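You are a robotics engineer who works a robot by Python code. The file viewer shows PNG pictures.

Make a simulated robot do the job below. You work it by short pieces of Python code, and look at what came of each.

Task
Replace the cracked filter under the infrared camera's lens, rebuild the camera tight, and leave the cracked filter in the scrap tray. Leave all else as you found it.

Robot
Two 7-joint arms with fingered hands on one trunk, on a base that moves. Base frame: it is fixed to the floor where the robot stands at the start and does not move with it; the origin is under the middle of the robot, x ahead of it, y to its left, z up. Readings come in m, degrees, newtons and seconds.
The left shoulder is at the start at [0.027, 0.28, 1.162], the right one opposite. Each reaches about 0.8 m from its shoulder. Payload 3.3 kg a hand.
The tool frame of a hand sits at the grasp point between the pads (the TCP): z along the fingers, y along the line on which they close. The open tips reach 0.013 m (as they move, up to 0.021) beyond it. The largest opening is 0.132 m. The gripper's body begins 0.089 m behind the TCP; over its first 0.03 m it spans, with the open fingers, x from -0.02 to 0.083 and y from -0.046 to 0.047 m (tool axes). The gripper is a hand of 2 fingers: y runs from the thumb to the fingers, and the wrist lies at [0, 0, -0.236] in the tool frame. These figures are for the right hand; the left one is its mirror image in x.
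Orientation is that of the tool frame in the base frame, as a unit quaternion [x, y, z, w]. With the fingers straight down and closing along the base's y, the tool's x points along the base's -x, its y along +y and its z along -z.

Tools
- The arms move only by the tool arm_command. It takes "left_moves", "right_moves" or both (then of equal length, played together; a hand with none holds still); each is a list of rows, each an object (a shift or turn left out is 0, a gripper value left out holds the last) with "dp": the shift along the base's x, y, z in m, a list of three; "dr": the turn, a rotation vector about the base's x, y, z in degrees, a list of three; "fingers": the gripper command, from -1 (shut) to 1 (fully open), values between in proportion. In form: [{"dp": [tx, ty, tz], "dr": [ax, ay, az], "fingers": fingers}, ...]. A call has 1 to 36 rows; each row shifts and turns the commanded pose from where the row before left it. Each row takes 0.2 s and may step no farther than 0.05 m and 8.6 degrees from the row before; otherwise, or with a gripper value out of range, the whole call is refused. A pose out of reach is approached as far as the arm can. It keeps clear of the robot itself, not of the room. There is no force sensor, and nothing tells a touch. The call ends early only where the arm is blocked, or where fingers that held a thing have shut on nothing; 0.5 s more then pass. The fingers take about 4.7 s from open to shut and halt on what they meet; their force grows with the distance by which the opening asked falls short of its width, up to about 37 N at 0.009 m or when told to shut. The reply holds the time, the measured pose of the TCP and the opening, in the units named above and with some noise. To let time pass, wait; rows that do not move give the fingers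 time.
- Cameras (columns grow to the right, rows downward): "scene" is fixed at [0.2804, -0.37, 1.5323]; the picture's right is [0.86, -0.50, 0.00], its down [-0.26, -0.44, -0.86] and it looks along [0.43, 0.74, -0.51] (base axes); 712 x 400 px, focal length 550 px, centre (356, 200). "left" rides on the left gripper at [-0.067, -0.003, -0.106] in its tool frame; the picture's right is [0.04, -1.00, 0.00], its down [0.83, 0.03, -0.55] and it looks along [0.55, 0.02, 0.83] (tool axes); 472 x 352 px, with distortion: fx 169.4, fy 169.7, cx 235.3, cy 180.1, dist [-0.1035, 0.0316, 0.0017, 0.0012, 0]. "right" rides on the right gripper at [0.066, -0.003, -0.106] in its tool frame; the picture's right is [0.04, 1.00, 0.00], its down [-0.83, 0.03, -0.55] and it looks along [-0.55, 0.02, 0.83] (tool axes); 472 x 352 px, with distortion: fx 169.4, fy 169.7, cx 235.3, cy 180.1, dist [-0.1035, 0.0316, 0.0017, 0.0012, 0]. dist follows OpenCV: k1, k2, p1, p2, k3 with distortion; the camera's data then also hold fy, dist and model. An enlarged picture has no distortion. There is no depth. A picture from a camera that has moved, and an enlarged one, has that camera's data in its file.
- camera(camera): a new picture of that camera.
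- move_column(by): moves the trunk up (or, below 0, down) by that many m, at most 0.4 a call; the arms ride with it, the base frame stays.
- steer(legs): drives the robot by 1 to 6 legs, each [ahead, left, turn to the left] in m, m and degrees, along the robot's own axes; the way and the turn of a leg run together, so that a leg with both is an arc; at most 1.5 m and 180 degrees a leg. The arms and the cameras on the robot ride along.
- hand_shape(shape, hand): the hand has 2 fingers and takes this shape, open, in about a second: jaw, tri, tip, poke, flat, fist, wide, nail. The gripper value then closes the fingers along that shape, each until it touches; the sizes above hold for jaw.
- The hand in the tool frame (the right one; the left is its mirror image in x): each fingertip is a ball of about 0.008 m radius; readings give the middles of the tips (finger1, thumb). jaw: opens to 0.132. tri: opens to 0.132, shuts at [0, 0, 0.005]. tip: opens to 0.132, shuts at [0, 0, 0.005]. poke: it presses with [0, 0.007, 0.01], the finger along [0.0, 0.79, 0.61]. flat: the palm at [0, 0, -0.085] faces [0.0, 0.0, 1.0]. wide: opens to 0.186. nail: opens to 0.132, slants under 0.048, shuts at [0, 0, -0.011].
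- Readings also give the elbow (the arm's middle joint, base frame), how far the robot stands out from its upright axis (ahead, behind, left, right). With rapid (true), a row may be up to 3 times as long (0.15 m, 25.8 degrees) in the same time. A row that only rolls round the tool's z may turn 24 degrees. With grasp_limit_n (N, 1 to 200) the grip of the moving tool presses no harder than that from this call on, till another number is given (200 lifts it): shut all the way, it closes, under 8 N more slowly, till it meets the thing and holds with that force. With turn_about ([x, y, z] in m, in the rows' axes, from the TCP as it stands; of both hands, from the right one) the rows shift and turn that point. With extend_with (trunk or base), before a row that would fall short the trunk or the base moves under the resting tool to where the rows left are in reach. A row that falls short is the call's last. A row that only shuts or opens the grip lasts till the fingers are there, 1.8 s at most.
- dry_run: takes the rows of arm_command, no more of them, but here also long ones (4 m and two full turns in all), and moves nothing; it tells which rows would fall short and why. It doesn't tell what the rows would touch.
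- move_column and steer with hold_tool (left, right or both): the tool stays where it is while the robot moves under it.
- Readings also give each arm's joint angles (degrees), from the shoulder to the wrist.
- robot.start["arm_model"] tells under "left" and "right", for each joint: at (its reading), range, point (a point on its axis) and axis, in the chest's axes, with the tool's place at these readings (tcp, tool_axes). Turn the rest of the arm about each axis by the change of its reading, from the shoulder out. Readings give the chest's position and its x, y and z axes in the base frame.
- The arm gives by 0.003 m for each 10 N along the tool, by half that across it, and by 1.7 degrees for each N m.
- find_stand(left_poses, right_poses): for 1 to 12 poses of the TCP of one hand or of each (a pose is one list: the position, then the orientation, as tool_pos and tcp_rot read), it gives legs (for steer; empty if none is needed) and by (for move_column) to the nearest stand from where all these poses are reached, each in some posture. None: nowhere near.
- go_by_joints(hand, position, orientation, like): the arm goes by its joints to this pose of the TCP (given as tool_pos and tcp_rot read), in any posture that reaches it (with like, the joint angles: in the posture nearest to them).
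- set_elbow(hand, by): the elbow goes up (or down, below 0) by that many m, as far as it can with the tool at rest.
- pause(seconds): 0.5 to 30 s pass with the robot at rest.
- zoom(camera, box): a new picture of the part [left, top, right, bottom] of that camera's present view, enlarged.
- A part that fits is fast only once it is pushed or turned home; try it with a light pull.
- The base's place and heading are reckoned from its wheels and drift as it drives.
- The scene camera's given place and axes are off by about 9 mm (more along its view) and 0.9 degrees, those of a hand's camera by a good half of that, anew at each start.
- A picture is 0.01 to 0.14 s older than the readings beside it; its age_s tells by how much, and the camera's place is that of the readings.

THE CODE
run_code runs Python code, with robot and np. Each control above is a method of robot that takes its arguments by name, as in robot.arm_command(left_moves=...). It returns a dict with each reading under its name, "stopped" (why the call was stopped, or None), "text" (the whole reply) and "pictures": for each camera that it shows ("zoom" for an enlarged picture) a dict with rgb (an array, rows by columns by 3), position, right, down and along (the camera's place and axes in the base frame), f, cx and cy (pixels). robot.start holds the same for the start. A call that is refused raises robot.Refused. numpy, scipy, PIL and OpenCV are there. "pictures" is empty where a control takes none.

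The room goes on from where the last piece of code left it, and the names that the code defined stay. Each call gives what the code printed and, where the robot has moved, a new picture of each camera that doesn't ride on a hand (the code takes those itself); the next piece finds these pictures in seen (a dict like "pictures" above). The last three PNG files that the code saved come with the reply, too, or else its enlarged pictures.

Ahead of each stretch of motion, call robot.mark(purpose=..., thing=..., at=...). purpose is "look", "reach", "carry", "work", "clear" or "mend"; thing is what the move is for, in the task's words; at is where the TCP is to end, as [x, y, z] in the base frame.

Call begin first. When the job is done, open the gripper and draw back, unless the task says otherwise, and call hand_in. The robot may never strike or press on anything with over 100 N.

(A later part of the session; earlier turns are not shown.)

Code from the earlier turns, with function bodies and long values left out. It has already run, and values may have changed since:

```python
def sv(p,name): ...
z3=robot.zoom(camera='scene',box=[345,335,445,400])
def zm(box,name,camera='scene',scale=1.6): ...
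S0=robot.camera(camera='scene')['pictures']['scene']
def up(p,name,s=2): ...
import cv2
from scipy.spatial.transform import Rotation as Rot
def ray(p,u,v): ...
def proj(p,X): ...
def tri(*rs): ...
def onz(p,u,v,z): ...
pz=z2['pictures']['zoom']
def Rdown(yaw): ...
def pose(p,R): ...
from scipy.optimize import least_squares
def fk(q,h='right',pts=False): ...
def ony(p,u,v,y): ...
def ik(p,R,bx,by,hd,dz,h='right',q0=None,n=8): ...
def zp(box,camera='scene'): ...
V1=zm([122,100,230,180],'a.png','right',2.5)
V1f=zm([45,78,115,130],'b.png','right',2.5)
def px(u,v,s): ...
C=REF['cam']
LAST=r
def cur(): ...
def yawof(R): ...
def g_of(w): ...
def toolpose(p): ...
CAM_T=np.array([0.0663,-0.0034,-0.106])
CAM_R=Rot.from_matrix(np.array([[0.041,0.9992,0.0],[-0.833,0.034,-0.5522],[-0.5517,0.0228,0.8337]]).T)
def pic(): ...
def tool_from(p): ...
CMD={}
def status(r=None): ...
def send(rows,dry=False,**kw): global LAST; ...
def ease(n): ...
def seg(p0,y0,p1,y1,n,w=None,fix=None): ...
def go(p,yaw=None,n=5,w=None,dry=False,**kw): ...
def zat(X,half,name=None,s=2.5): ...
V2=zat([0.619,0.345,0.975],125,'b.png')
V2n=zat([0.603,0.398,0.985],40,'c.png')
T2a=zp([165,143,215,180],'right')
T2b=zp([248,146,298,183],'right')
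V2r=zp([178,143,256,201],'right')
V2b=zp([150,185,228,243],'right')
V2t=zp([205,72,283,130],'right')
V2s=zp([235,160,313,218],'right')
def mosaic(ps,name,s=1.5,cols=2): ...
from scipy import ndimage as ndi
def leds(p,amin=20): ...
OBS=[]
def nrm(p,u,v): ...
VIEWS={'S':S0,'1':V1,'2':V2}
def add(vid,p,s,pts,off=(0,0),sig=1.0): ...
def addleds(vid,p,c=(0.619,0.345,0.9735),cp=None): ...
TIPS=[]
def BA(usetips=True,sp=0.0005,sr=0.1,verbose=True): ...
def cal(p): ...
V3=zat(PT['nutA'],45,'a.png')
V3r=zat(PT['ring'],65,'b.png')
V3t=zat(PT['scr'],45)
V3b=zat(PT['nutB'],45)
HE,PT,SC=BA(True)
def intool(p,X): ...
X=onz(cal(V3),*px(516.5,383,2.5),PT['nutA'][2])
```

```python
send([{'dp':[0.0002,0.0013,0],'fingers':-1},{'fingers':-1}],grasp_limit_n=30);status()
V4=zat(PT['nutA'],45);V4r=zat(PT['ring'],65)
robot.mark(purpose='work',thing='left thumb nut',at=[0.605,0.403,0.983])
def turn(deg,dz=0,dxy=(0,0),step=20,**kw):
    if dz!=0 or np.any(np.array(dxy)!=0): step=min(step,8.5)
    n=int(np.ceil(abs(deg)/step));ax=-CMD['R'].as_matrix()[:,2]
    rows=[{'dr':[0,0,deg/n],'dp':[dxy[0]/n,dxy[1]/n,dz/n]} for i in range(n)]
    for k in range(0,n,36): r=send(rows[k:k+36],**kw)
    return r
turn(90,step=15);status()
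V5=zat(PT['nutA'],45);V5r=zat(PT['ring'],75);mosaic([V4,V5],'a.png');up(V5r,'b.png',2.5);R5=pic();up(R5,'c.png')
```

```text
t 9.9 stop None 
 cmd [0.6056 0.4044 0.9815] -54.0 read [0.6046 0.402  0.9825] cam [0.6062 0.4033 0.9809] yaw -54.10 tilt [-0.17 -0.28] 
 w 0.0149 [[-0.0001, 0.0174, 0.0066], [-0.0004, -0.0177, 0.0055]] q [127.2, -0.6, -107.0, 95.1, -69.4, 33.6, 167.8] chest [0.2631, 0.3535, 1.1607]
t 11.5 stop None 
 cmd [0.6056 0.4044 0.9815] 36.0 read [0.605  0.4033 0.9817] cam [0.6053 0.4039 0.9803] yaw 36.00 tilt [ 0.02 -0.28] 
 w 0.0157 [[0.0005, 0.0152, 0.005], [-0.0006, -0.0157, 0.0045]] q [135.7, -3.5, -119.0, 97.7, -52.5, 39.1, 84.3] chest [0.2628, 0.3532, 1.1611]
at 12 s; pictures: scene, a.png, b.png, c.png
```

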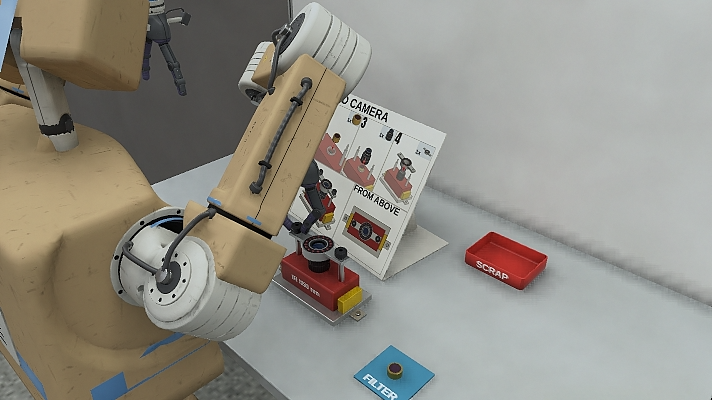

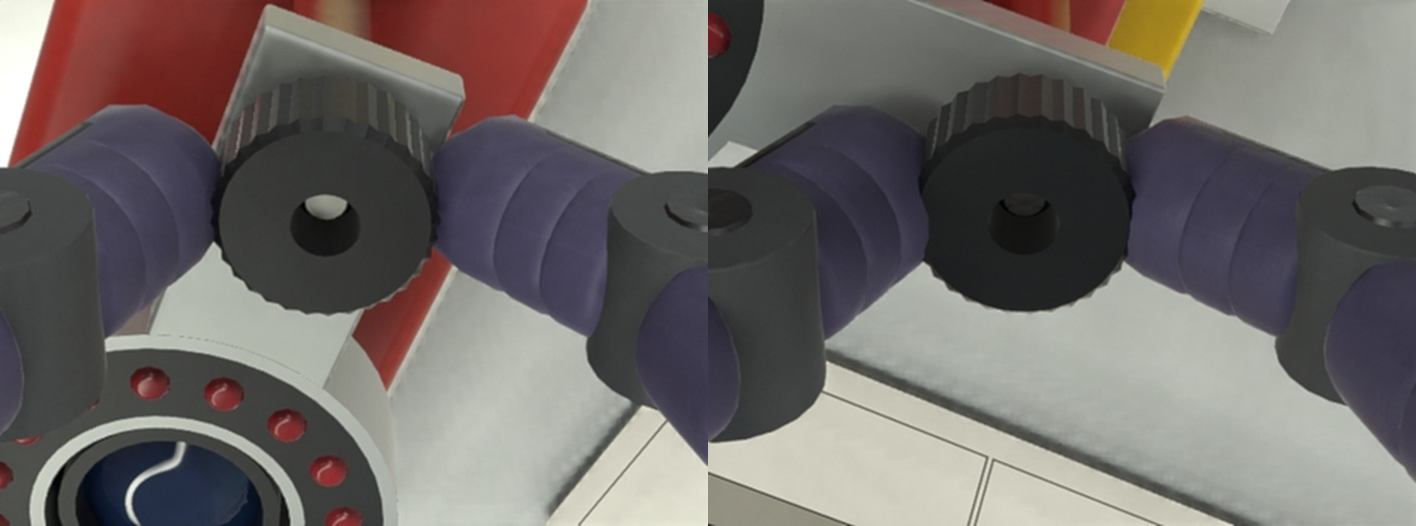

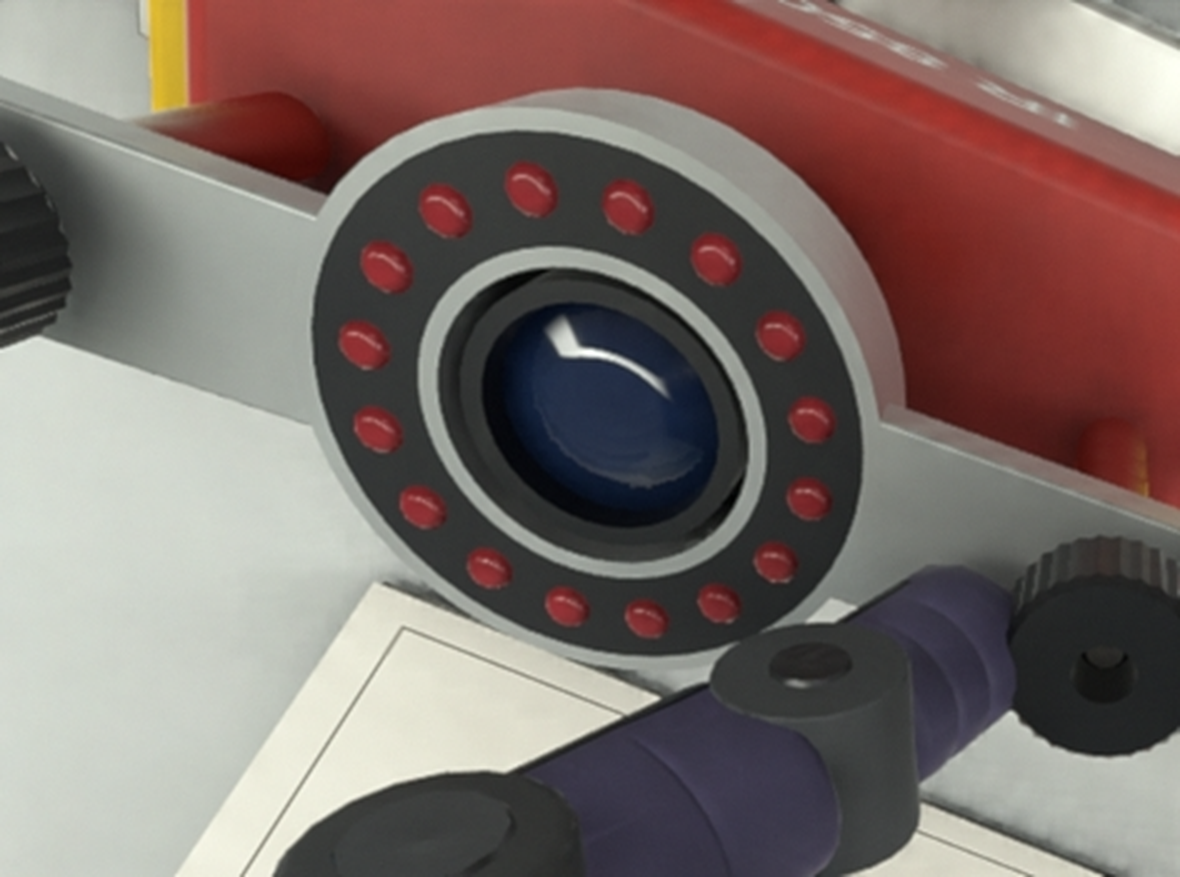

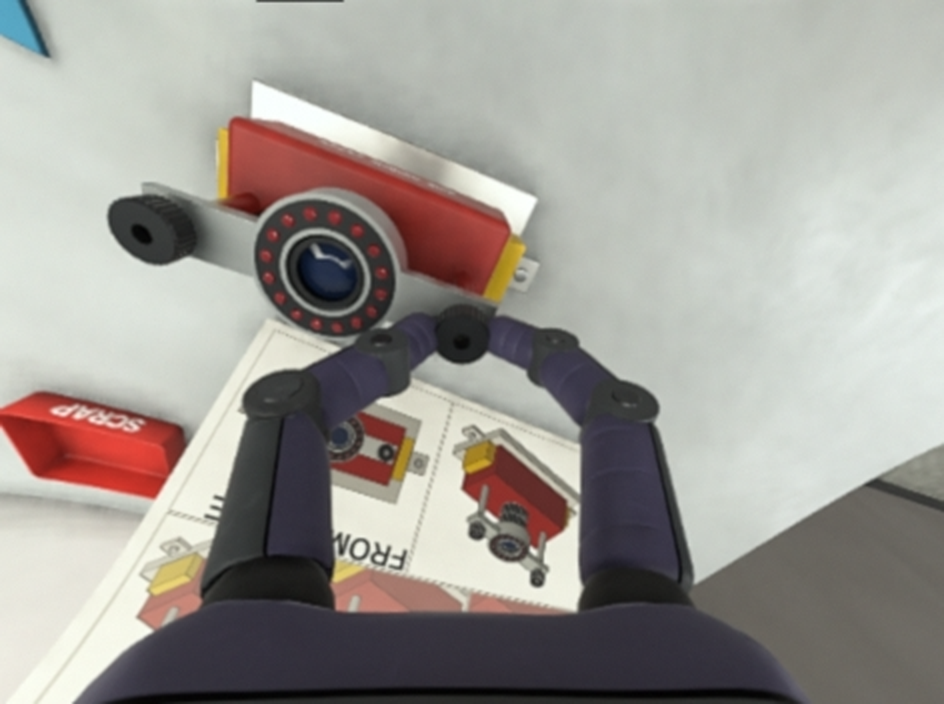

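```python
V5b=zat(PT['nutB'],45)
turn(110,step=19);status()
V6=zat(PT['nutA'],45);V6r=zat(PT['ring'],75);V6b=zat(PT['nutB'],45)
rows=[{'dr':[0,0,19]}]*7;send(rows,dry=True)
turn(130,step=19);status()
V7=zat(PT['nutA'],45);V7r=zat(PT['ring'],75)
mosaic([V6,V7],'a.png');mosaic([V5b,V6b,V6r,V7r],'b.png')
C7=zp([260,213,379,280]);up(C7,'c.png',2)
```

```text
t 13.1 stop None 
 cmd [0.6056 0.4044 0.9815] 146.0 read [0.6035 0.4035 0.9821] cam [0.604  0.4041 0.9813] yaw 146.06 tilt [-0.15 -0.07] 
 w 0.0156 [[0.0005, 0.0152, 0.005], [-0.0006, -0.0157, 0.0045]] q [142.2, -6.6, -128.3, 100.0, -37.3, 42.0, -19.3] chest [0.263, 0.3544, 1.1619]
every row is in reach
right fingertips at the last pose, as now bent (base frame): [[0.62, 0.406, 0.977], [0.589, 0.401, 0.978]]
t 15.0 stop None 
 cmd [0.6056 0.4044 0.9815] 276.0 read [0.6042 0.4025 0.9822] cam [0.6052 0.4025 0.9809] yaw -83.75 tilt [-0.02 -0.14] 
 w 0.0156 [[0.0005, 0.0152, 0.005], [-0.0006, -0.0157, 0.0045]] q [144.1, -7.9, -131.6, 100.3, -32.0, 42.8, -147.5] chest [0.2614, 0.3531, 1.1604]
at 15 s; pictures: scene, a.png, b.png, c.png
```

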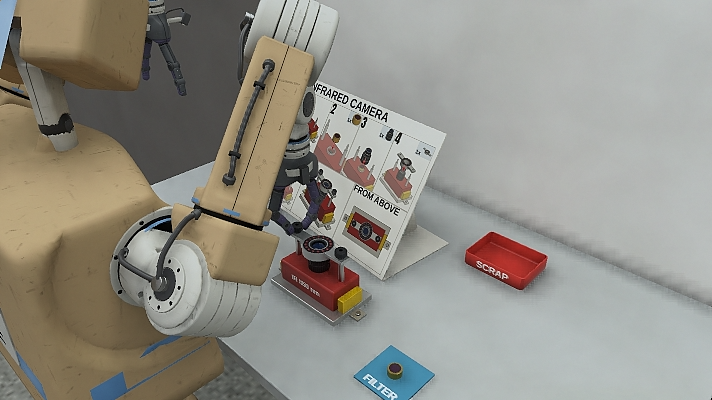

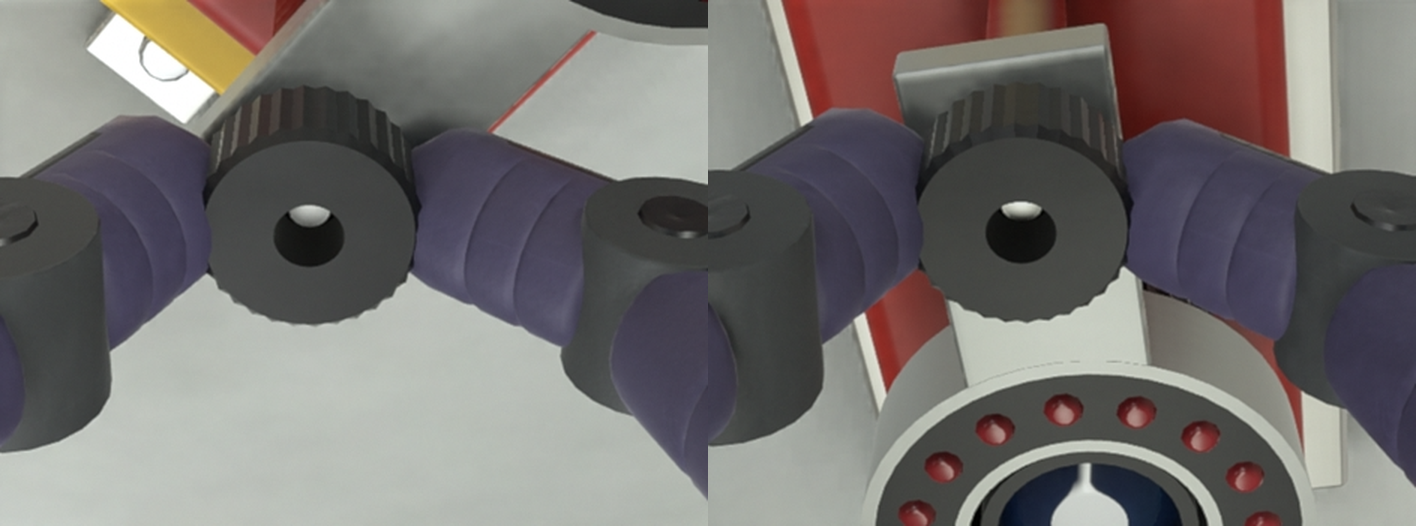

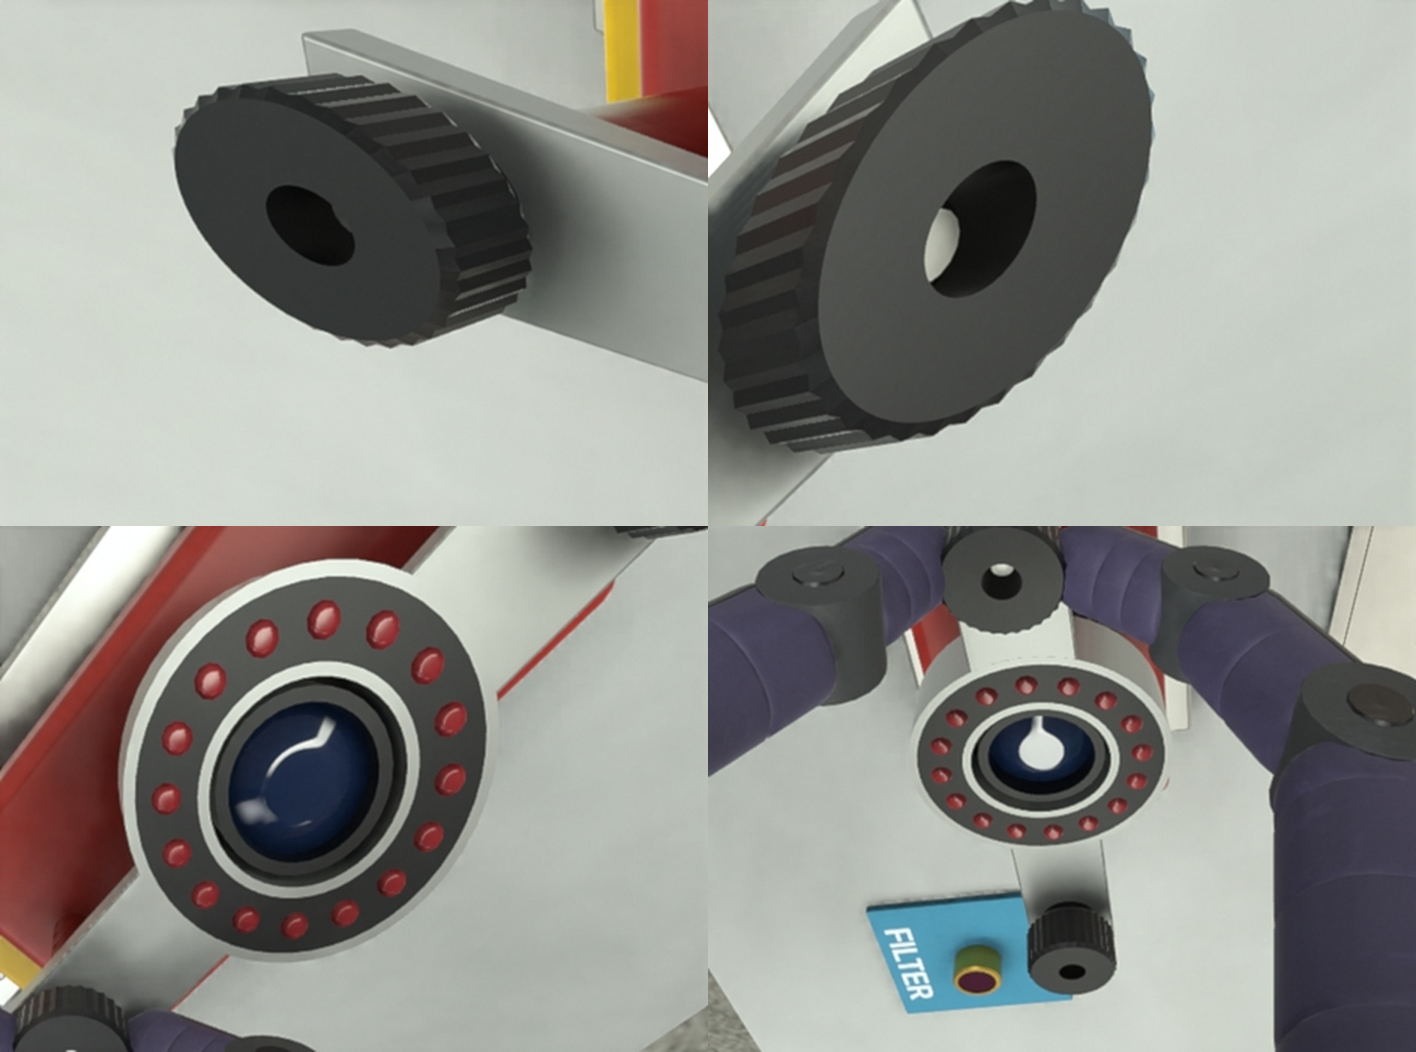

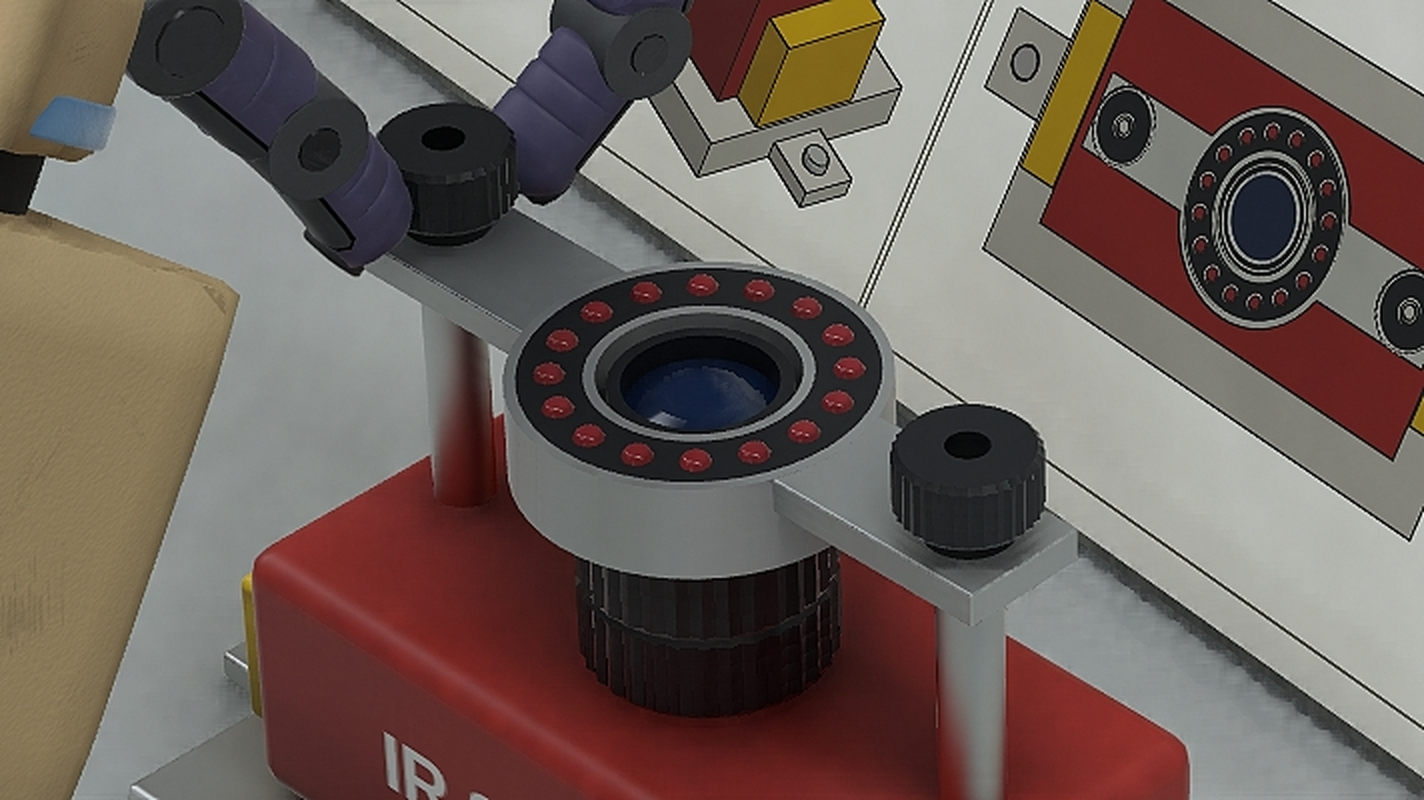

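```python
VIEWS['5']=V5;VIEWS['6']=V6;VIEWS['7']=V7
addleds('5',V5r,tuple(PT['ring']),cal(V5r));addleds('6',V6r,tuple(PT['ring']),cal(V6r));addleds('7',V7r,tuple(PT['ring']),cal(V7r))
add('5',V5b,1.5,dict(nutB=(310.5,225.5),cBf=(303,39)));add('5',V5r,2.5,dict(sh=(403,628)))
add('6',V6b,1.5,dict(nutB=(980,229)),(708,0))
add('7',V7r,1.5,dict(nutB=(1072,971.5),fil=(978,981.5),kFL=(867,911)),(708,526))
BA(False);HE,PT,SC=BA(True)
def shift(a,b,box):
    l,t,r_,bt=box;A=cv2.cvtColor(a['rgb'],cv2.COLOR_RGB2GRAY).astype(np.float32);B=cv2.cvtColor(b['rgb'],cv2.COLOR_RGB2GRAY).astype(np.float32)
    A=cv2.resize(A,None,fx=4,fy=4,interpolation=cv2.INTER_CUBIC);B=cv2.resize(B,None,fx=4,fy=4,interpolation=cv2.INTER_CUBIC)
    T=A[4*t:4*bt,4*l:4*r_];t0=max(0,t-45);S=B[4*t0:4*(bt+8),4*(l-8):4*(r_+8)]
    m=cv2.matchTemplate(S,T,cv2.TM_CCOEFF_NORMED);_,mx,_,loc=cv2.minMaxLoc(m)
    return (loc[0]/4-8,loc[1]/4+t0-t,round(mx,2))
BOX={'A':(206,62,238,82),'B':(466,212,502,233)}
def rise(k,name=None):
    c=zp([260,213,379,280]);du,dv,q=shift(C,c,BOX[k]);X=PT['nut'+k];s=(proj(cal(C),X+[0,0,0.001])-proj(cal(C),X))[0,1]
    if name: up(c,name,2)
    print('nut',k,'rise mm %.2f'%(dv/s),'du',du,'match',q);return dv/s
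rise('A')
send([{'dp':[0,0,0.001]},{'dp':[0,0,0.001]}]);status();rise('A','c.png')
V8=zat(PT['nutA'],45);mosaic([V7,V8],'a.png')
```

```text
5 16 [0.6202 0.3493 0.0222] [0.02 0.01 0.02 0.02 0.02 0.02 0.02 0.02 0.02 0.02 0.02 0.02 0.02 0.01
 0.01 0.02]
6 16 [0.6204 0.3499 0.0223] [0.01 0.01 0.02 0.02 0.01 0.02 0.02 0.02 0.02 0.02 0.02 0.02 0.02 0.02
 0.02 0.02]
7 16 [0.6203 0.349  0.0223] [0.01 0.01 0.01 0.02 0.03 0.02 0.02 0.03 0.01 0.03 0.02 0.02 0.02 0.01
 0.01 0.02]
rms 0.35 he tool mm [-2.1863  3.0354  0.0011] deg [0.0553 0.4026 0.3406] sd [0.4615 2.2204 3.3069] [0.076  0.1783 0.2782]
  view S [ 1.4  -2.87  0.59] [-0.28  0.16  0.34]
  view 1 [-0.1   0.03 -0.2 ] [-0.01  0.02  0.16]
  view 2 [-0.31 -0.23  0.36] [-0.04  0.07 -0.  ]
  view 3 [-0.13 -0.08 -0.27] [0.03 0.02 0.11]
  view 5 [0.35 0.32 0.53] [ 0.09 -0.02 -0.11]
  view 6 [-0.03 -0.24 -0.26] [-0.01  0.   -0.07]
  view 7 [ 0.23  0.2  -0.1 ] [-0.01 -0.02 -0.06]
{'bFL': [0.55, 0.4162, 0.8666], 'bFR': [0.5983, 0.2546, 0.8666], 'cAf': [0.5913, 0.4106, 0.9636], 'cBf': [0.6301, 0.2824, 0.9635], 'fil': [0.6305, 0.1123, 0.8723], 'kBL': [0.6592, 0.1668, 0.8588], 'kBR': [0.6847, 0.0808, 0.8589], 'kFL': [0.5732, 0.1408, 0.8587], 'nutA': [0.6046, 0.4035, 0.979], 'nutB': [0.6367, 0.2957, 0.979], 'scr': [0.5928, 0.4427, 0.8623], 'sh': [0.7366, 0.3234, 0.8669], 'tB': [0.6017, 0.4549, 0.8579], 'tF': [0.5797, 0.4486, 0.8555], 'ring': [0.6206, 0.3495, 0.9644]} 16
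sd nutA [0.2797 0.2907 4.0239]
outl []
rms 0.35 he tool mm [-2.2718  3.0122 -3.2874] deg [0.0536 0.3899 0.3627] sd [0.3868 0.3668 0.7224] [0.0758 0.1683 0.2556]
  view S [ 1.29 -2.28  3.45] [-0.27  0.15  0.32]
  view 1 [-0.09  0.03 -0.25] [-0.    0.02  0.16]
  view 2 [-0.31 -0.18  0.35] [-0.04  0.07 -0.  ]
  view 3 [-0.13 -0.05 -0.25] [0.03 0.02 0.11]
  view 5 [0.29 0.31 0.55] [ 0.08 -0.01 -0.11]
  view 6 [-0.03 -0.31 -0.25] [-0.02  0.   -0.07]
  view 7 [ 0.27  0.22 -0.09] [-0.01 -0.02 -0.06]
{'bFL': [0.55, 0.4162, 0.87], 'bFR': [0.5982, 0.2547, 0.87], 'cAf': [0.5913, 0.4106, 0.967], 'cBf': [0.63, 0.2825, 0.9669], 'fil': [0.6304, 0.1124, 0.8757], 'kBL': [0.659, 0.167, 0.8623], 'kBR': [0.6845, 0.081, 0.8623], 'kFL': [0.5731, 0.141, 0.8621], 'nutA': [0.6046, 0.4034, 0.9824], 'nutB': [0.6366, 0.2958, 0.9824], 'scr': [0.5929, 0.4426, 0.8658], 'sh': [0.7365, 0.3234, 0.8703], 'tB': [0.6018, 0.4549, 0.8613], 'tF': [0.5798, 0.4486, 0.8589], 'ring': [0.6205, 0.3495, 0.9678]} 16
sd nutA [0.2752 0.284  0.7639]
outl []
tips [ 0.06  0.01  0.04  0.03 -0.06  0.05 -0.09 -0.07 -0.05  0.13  0.08 -0.18]
nut A rise mm 0.91 du -0.25 match 0.97
t 15.6 stop None 
 cmd [0.6056 0.4044 0.9835] 276.0 read [0.6045 0.4033 0.9828] cam [0.6043 0.4026 0.9808] yaw -83.94 tilt [-0.16 -0.25] 
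 w 0.0156 [[0.0005, 0.0152, 0.005], [-0.0006, -0.0157, 0.0045]] q [144.2, -8.1, -131.5, 100.1, -32.2, 43.2, -147.4] chest [0.2614, 0.3534, 1.1614]
nut A rise mm 1.00 du 0.0 match 0.97
at 16 s; pictures: scene, c.png, a.png
```

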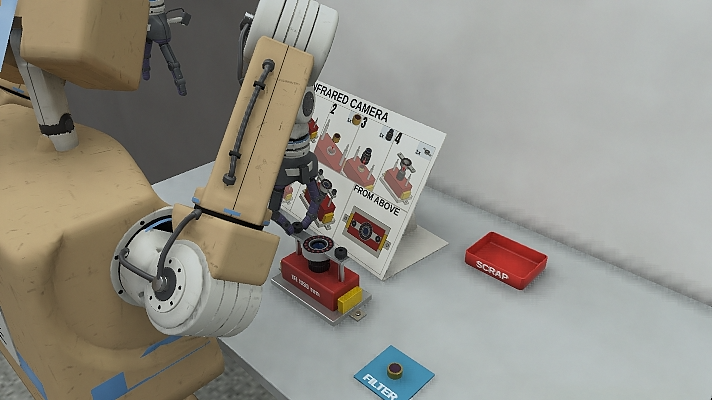

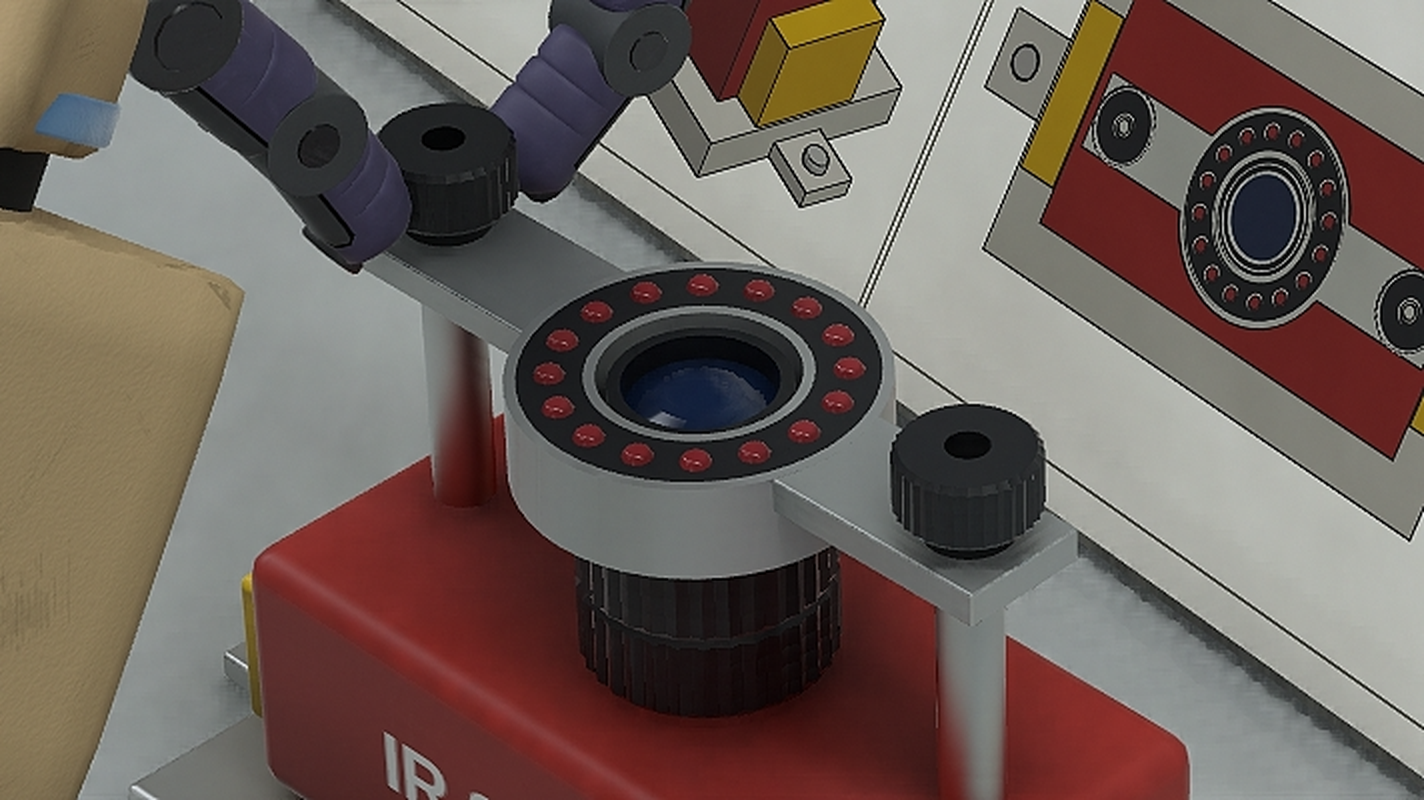

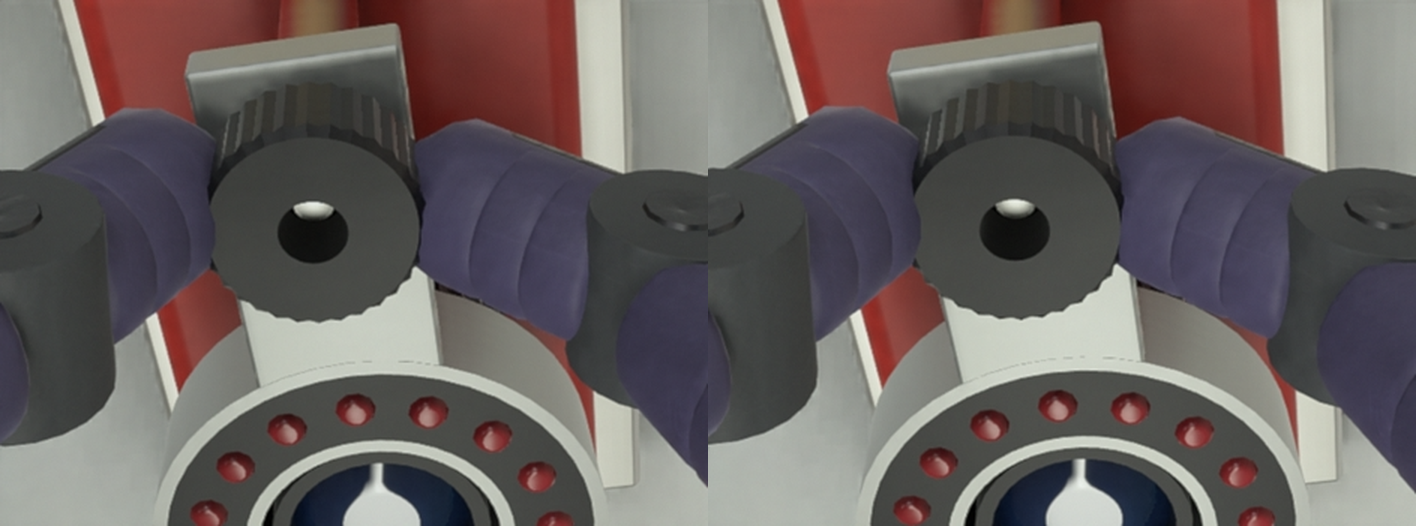

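```python
def rollrows(deg,step=23.5):
    n=int(np.ceil(abs(deg)/step));return [{'dr':[0,0,deg/n]} for i in range(n)]
def q7(): return LAST['right_joint angles'][6]
send([{'fingers':g_of(0.034)}]+rollrows(-318));status()
V9=zat(PT['nutA'],45)
print('nut in tool',intool(V9,PT['nutA']+[0,0,0.001]))
up(V9,'a.png',2);rise('A')
```

```text
t 19.9 stop None 
 cmd [0.6056 0.4044 0.9835] -42.0 read [0.6038 0.4038 0.9838] cam [0.6045 0.4054 0.9829] yaw -42.03 tilt [-0.07 -0.21] 
 w 0.0343 [[0.0, 0.0261, 0.0065], [0.0004, -0.0261, 0.0052]] q [126.2, -0.6, -105.3, 94.5, -71.6, 32.8, 155.2] chest [0.2615, 0.3538, 1.1613]
nut in tool [-0.0014 -0.0014 -0.0005]
nut A rise mm 10.77 du -8.0 match 0.14
at 20 s; pictures: scene, a.png
```

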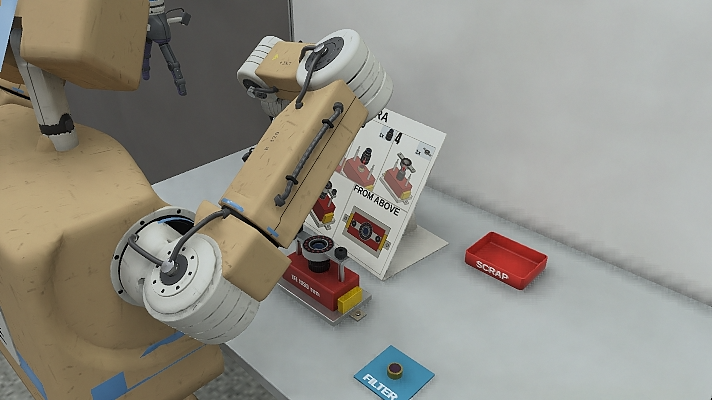

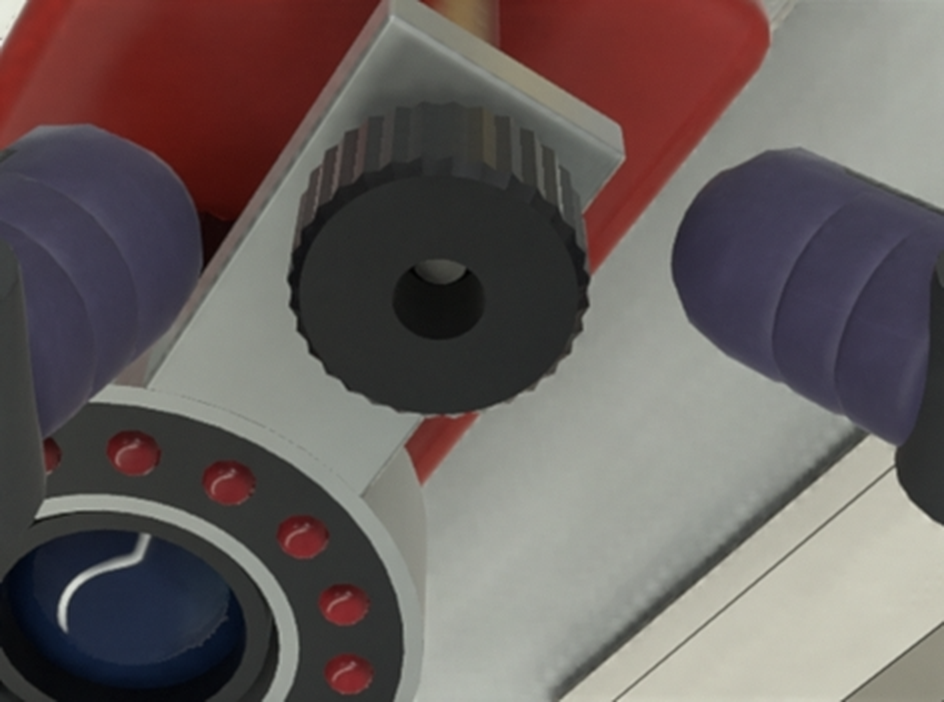

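```python
X=onz(cal(V9),*px(439.5,298,2),PT['nutA'][2]+0.0009);print(intool(V9,X))
send([{'fingers':-1},{'dp':[0,0,0.002],'dr':[0,0,8]}]+rollrows(326),grasp_limit_n=22);status();rise('A','c.png')
V10=zat(PT['nutA'],45);up(V10,'a.png',2)
```

```text
[-0.0005 -0.0001 -0.0004]
t 24.4 stop None 
 cmd [0.6056 0.4044 0.9855] 292.0 read [0.6047 0.4051 0.9858] cam [0.6047 0.4059 0.9833] yaw -67.67 tilt [-0.18  0.17] 
 w 0.017 [[-0.0002, 0.0147, 0.0052], [0.0001, -0.0161, 0.0047]] q [145.2, -8.2, -132.7, 100.5, -29.6, 43.4, -162.6] chest [0.262, 0.3552, 1.1625]
nut A rise mm 1.83 du -0.25 match 0.99
at 24 s; pictures: scene, c.png, a.png
```

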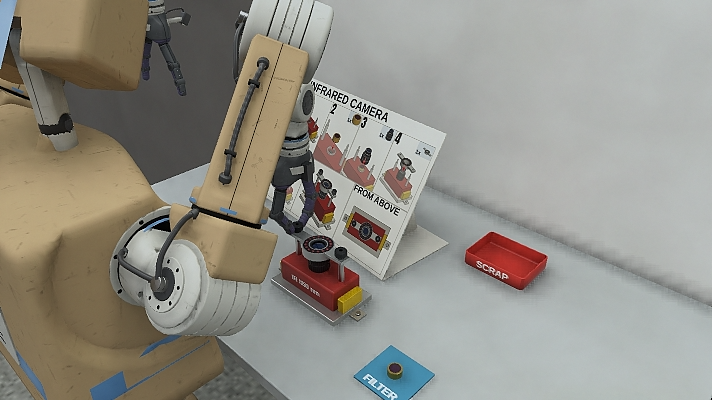

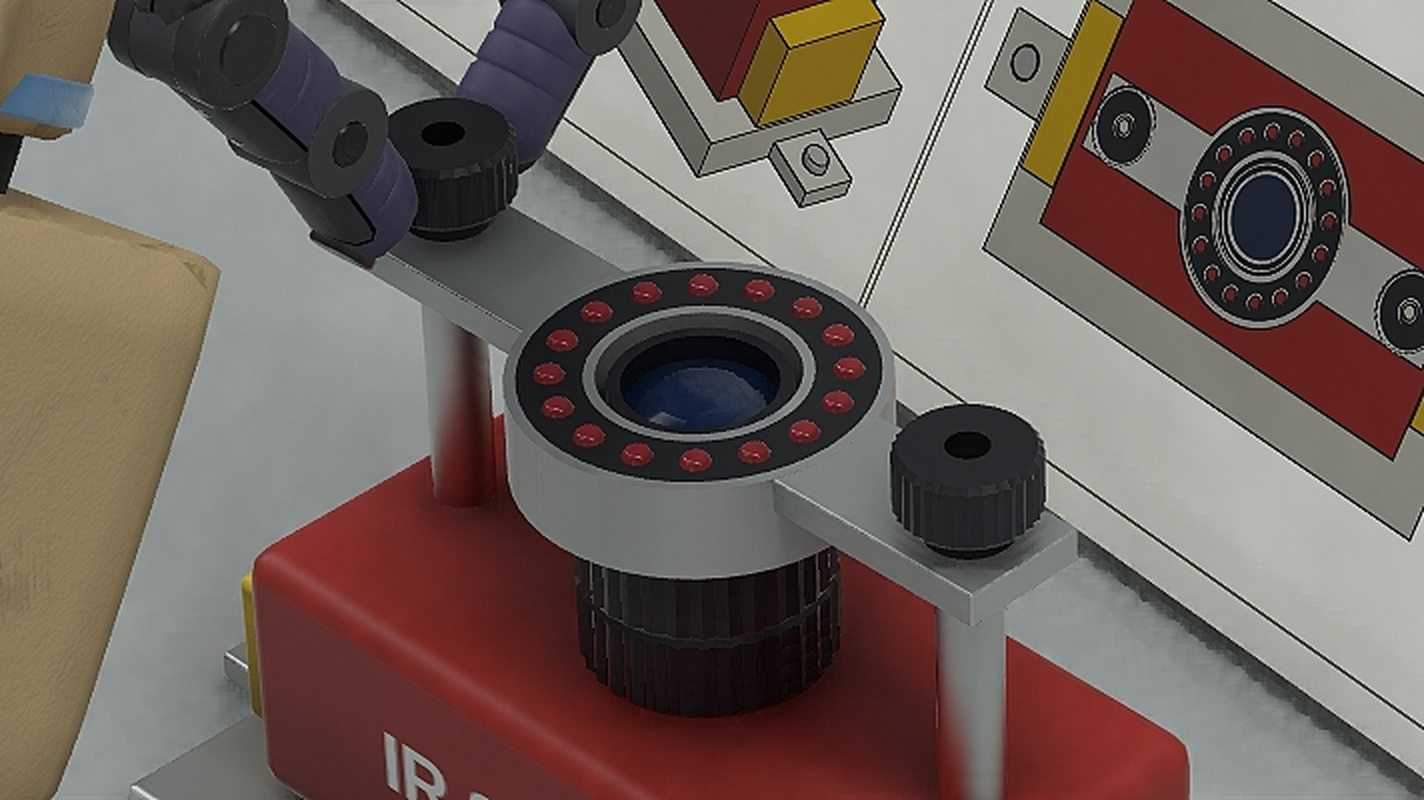

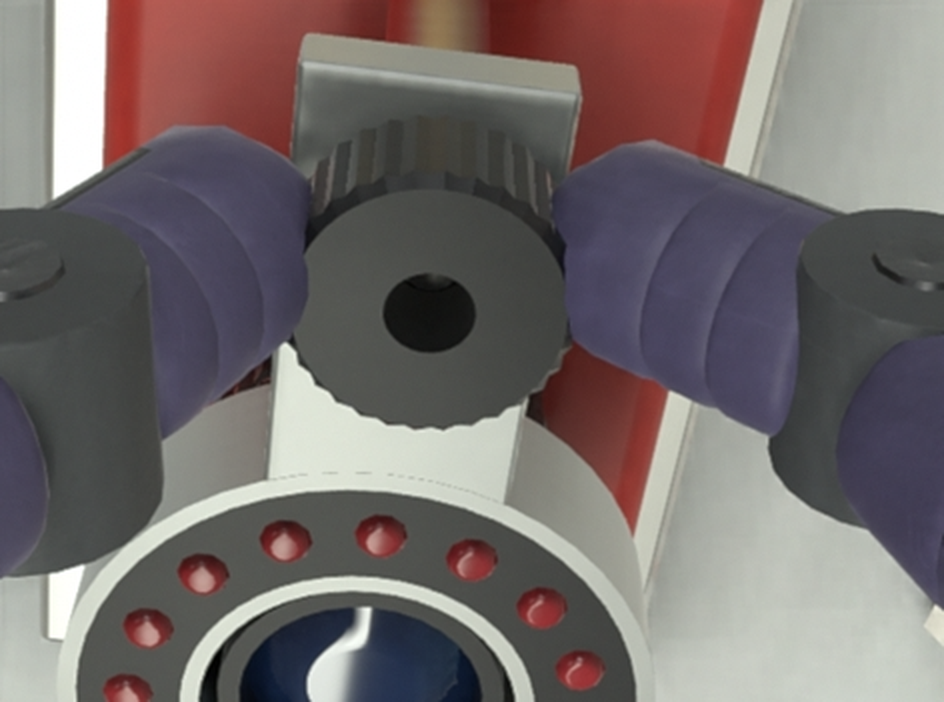

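```python
TOT={'A':664.,'B':0.}
def stroke_off(k,deg=332,dxy=(0,0)):
    send([{'fingers':g_of(0.034)},{'dp':[dxy[0],dxy[1],-0.0013],'dr':[0,0,-8]}]+rollrows(-(deg-8))+[{'fingers':-1}],grasp_limit_n=22)
    send([{'dp':[0,0,0.0022],'dr':[0,0,8]}]+rollrows(deg-8));TOT[k]+=deg;status()
    h=rise(k,'c.png');print('expected',round(TOT[k]/360,2));return h-TOT[k]/360
ims=[]
for i in range(2):
    d=stroke_off('A',dxy=(0,-0.0005) if i==0 else (0,0));ims.append(zat(PT['nutA']+[0,0,0.002],45))
    if abs(d)>0.2 or LAST['stopped']: break
mosaic(ims,'a.png')
```

```text
t 33.4 stop None 
 cmd [0.6056 0.4039 0.9864] 292.0 read [0.6048 0.4032 0.9854] cam [0.6059 0.4052 0.9847] yaw -67.74 tilt [ 0.07 -0.22] 
 w 0.018 [[0.0001, 0.016, 0.0055], [-0.0006, -0.0161, 0.0042]] q [145.7, -8.6, -133.0, 100.5, -29.4, 43.9, -162.3] chest [0.2614, 0.3538, 1.161]
nut A rise mm 2.83 du -0.5 match 0.98
expected 2.77
t 42.3 stop None 
 cmd [0.6056 0.4039 0.9873] 292.0 read [0.6048 0.4035 0.9864] cam [0.6057 0.4032 0.9851] yaw -67.77 tilt [ 0.11 -0.25] 
 w 0.0187 [[0.0001, 0.015, 0.0041], [-0.0006, -0.0161, 0.0042]] q [146.5, -9.1, -134.2, 100.7, -27.5, 44.0, -161.6] chest [0.2612, 0.3536, 1.1611]
nut A rise mm 3.74 du -0.75 match 0.98
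expected 3.69
at 42 s; pictures: scene, c.png, a.png
```

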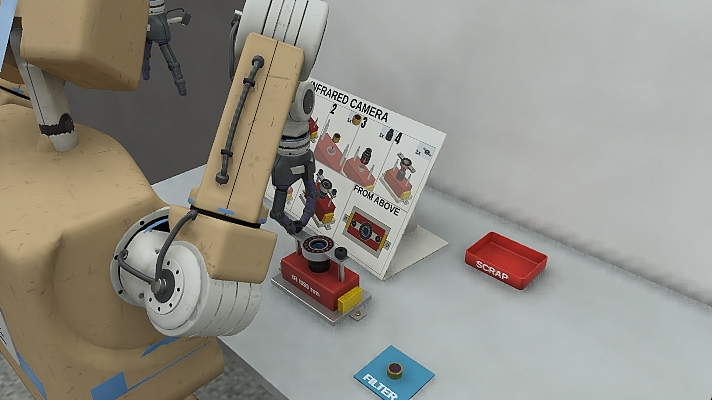

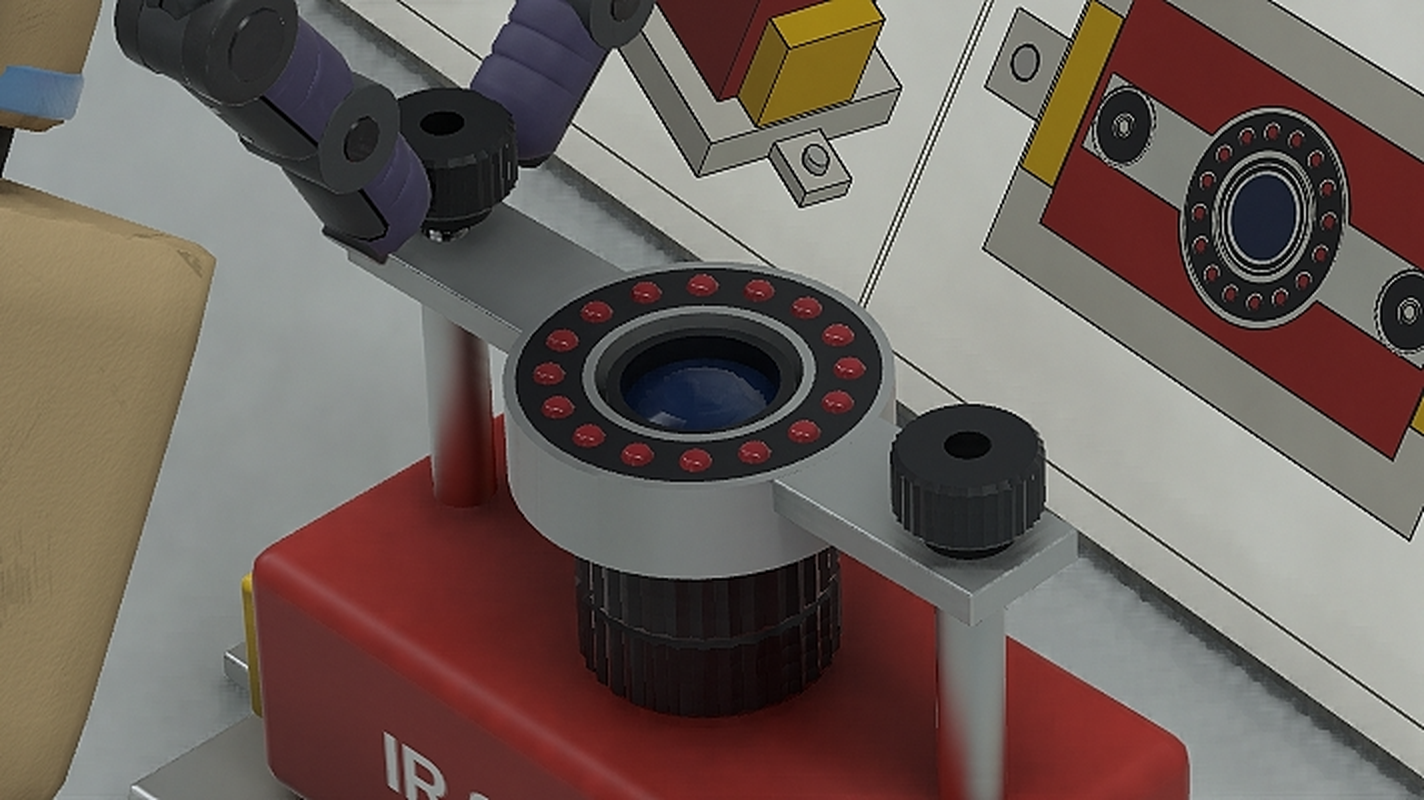

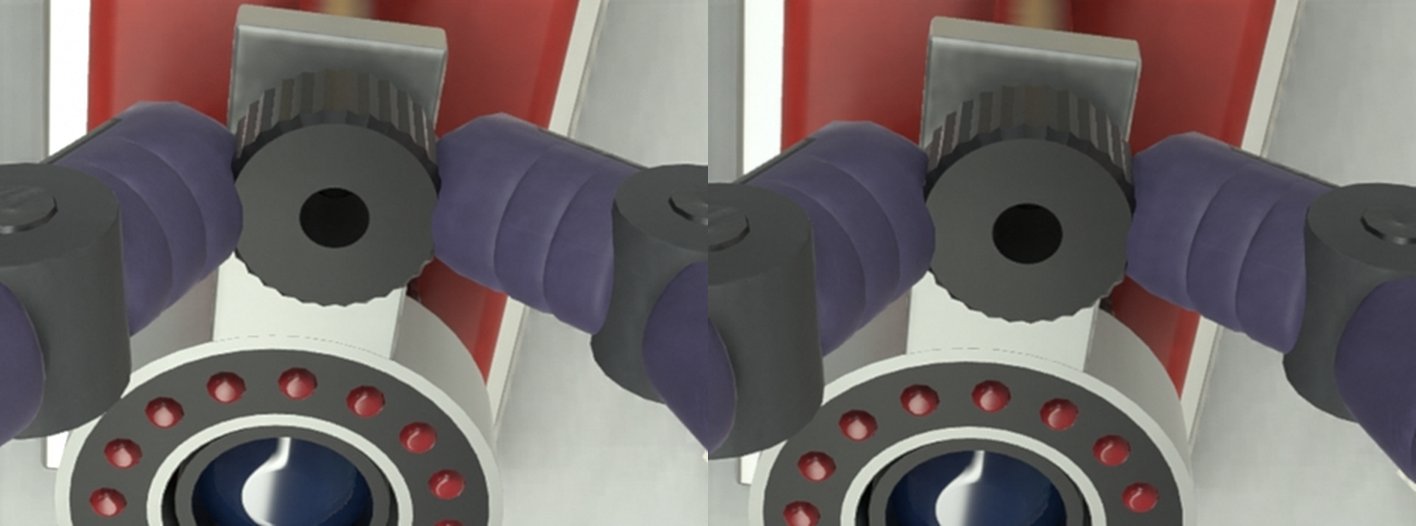

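```python
def stroke_off(k,deg=332,dxy=(0,0),down=0.0013,lift=0.0022):
    send([{'fingers':g_of(0.034)},{'dp':[dxy[0],dxy[1],-down],'dr':[0,0,-8]}]+rollrows(-(deg-8))+[{'fingers':-1},{'dp':[0,0,lift],'dr':[0,0,8]}]+rollrows(deg-8),grasp_limit_n=22)
    TOT[k]+=deg;status()
    h=rise(k,'c.png');print('expected',round(TOT[k]/360,2));return h-TOT[k]/360
ims=[]
for i in range(3):
    d=stroke_off('A',down=0.002 if i==0 else 0.0013);ims.append(zat(PT['nutA']+[0,0,0.005],45))
    if abs(d)>0.22 or LAST['stopped']: break
mosaic(ims,'a.png')
```

```text
t 51.0 stop None 
 cmd [0.6056 0.4039 0.9875] 292.0 read [0.6061 0.4039 0.9861] cam [0.6053 0.4037 0.986 ] yaw -67.56 tilt [-0.03 -0.34] 
 w 0.0184 [[0.0001, 0.015, 0.0041], [-0.0006, -0.0161, 0.0042]] q [145.5, -8.4, -132.7, 100.2, -30.2, 44.2, -163.1] chest [0.263, 0.3546, 1.1623]
nut A rise mm 6.21 du -0.25 match 0.98
expected 4.61
at 51 s; pictures: scene, c.png, a.png
```

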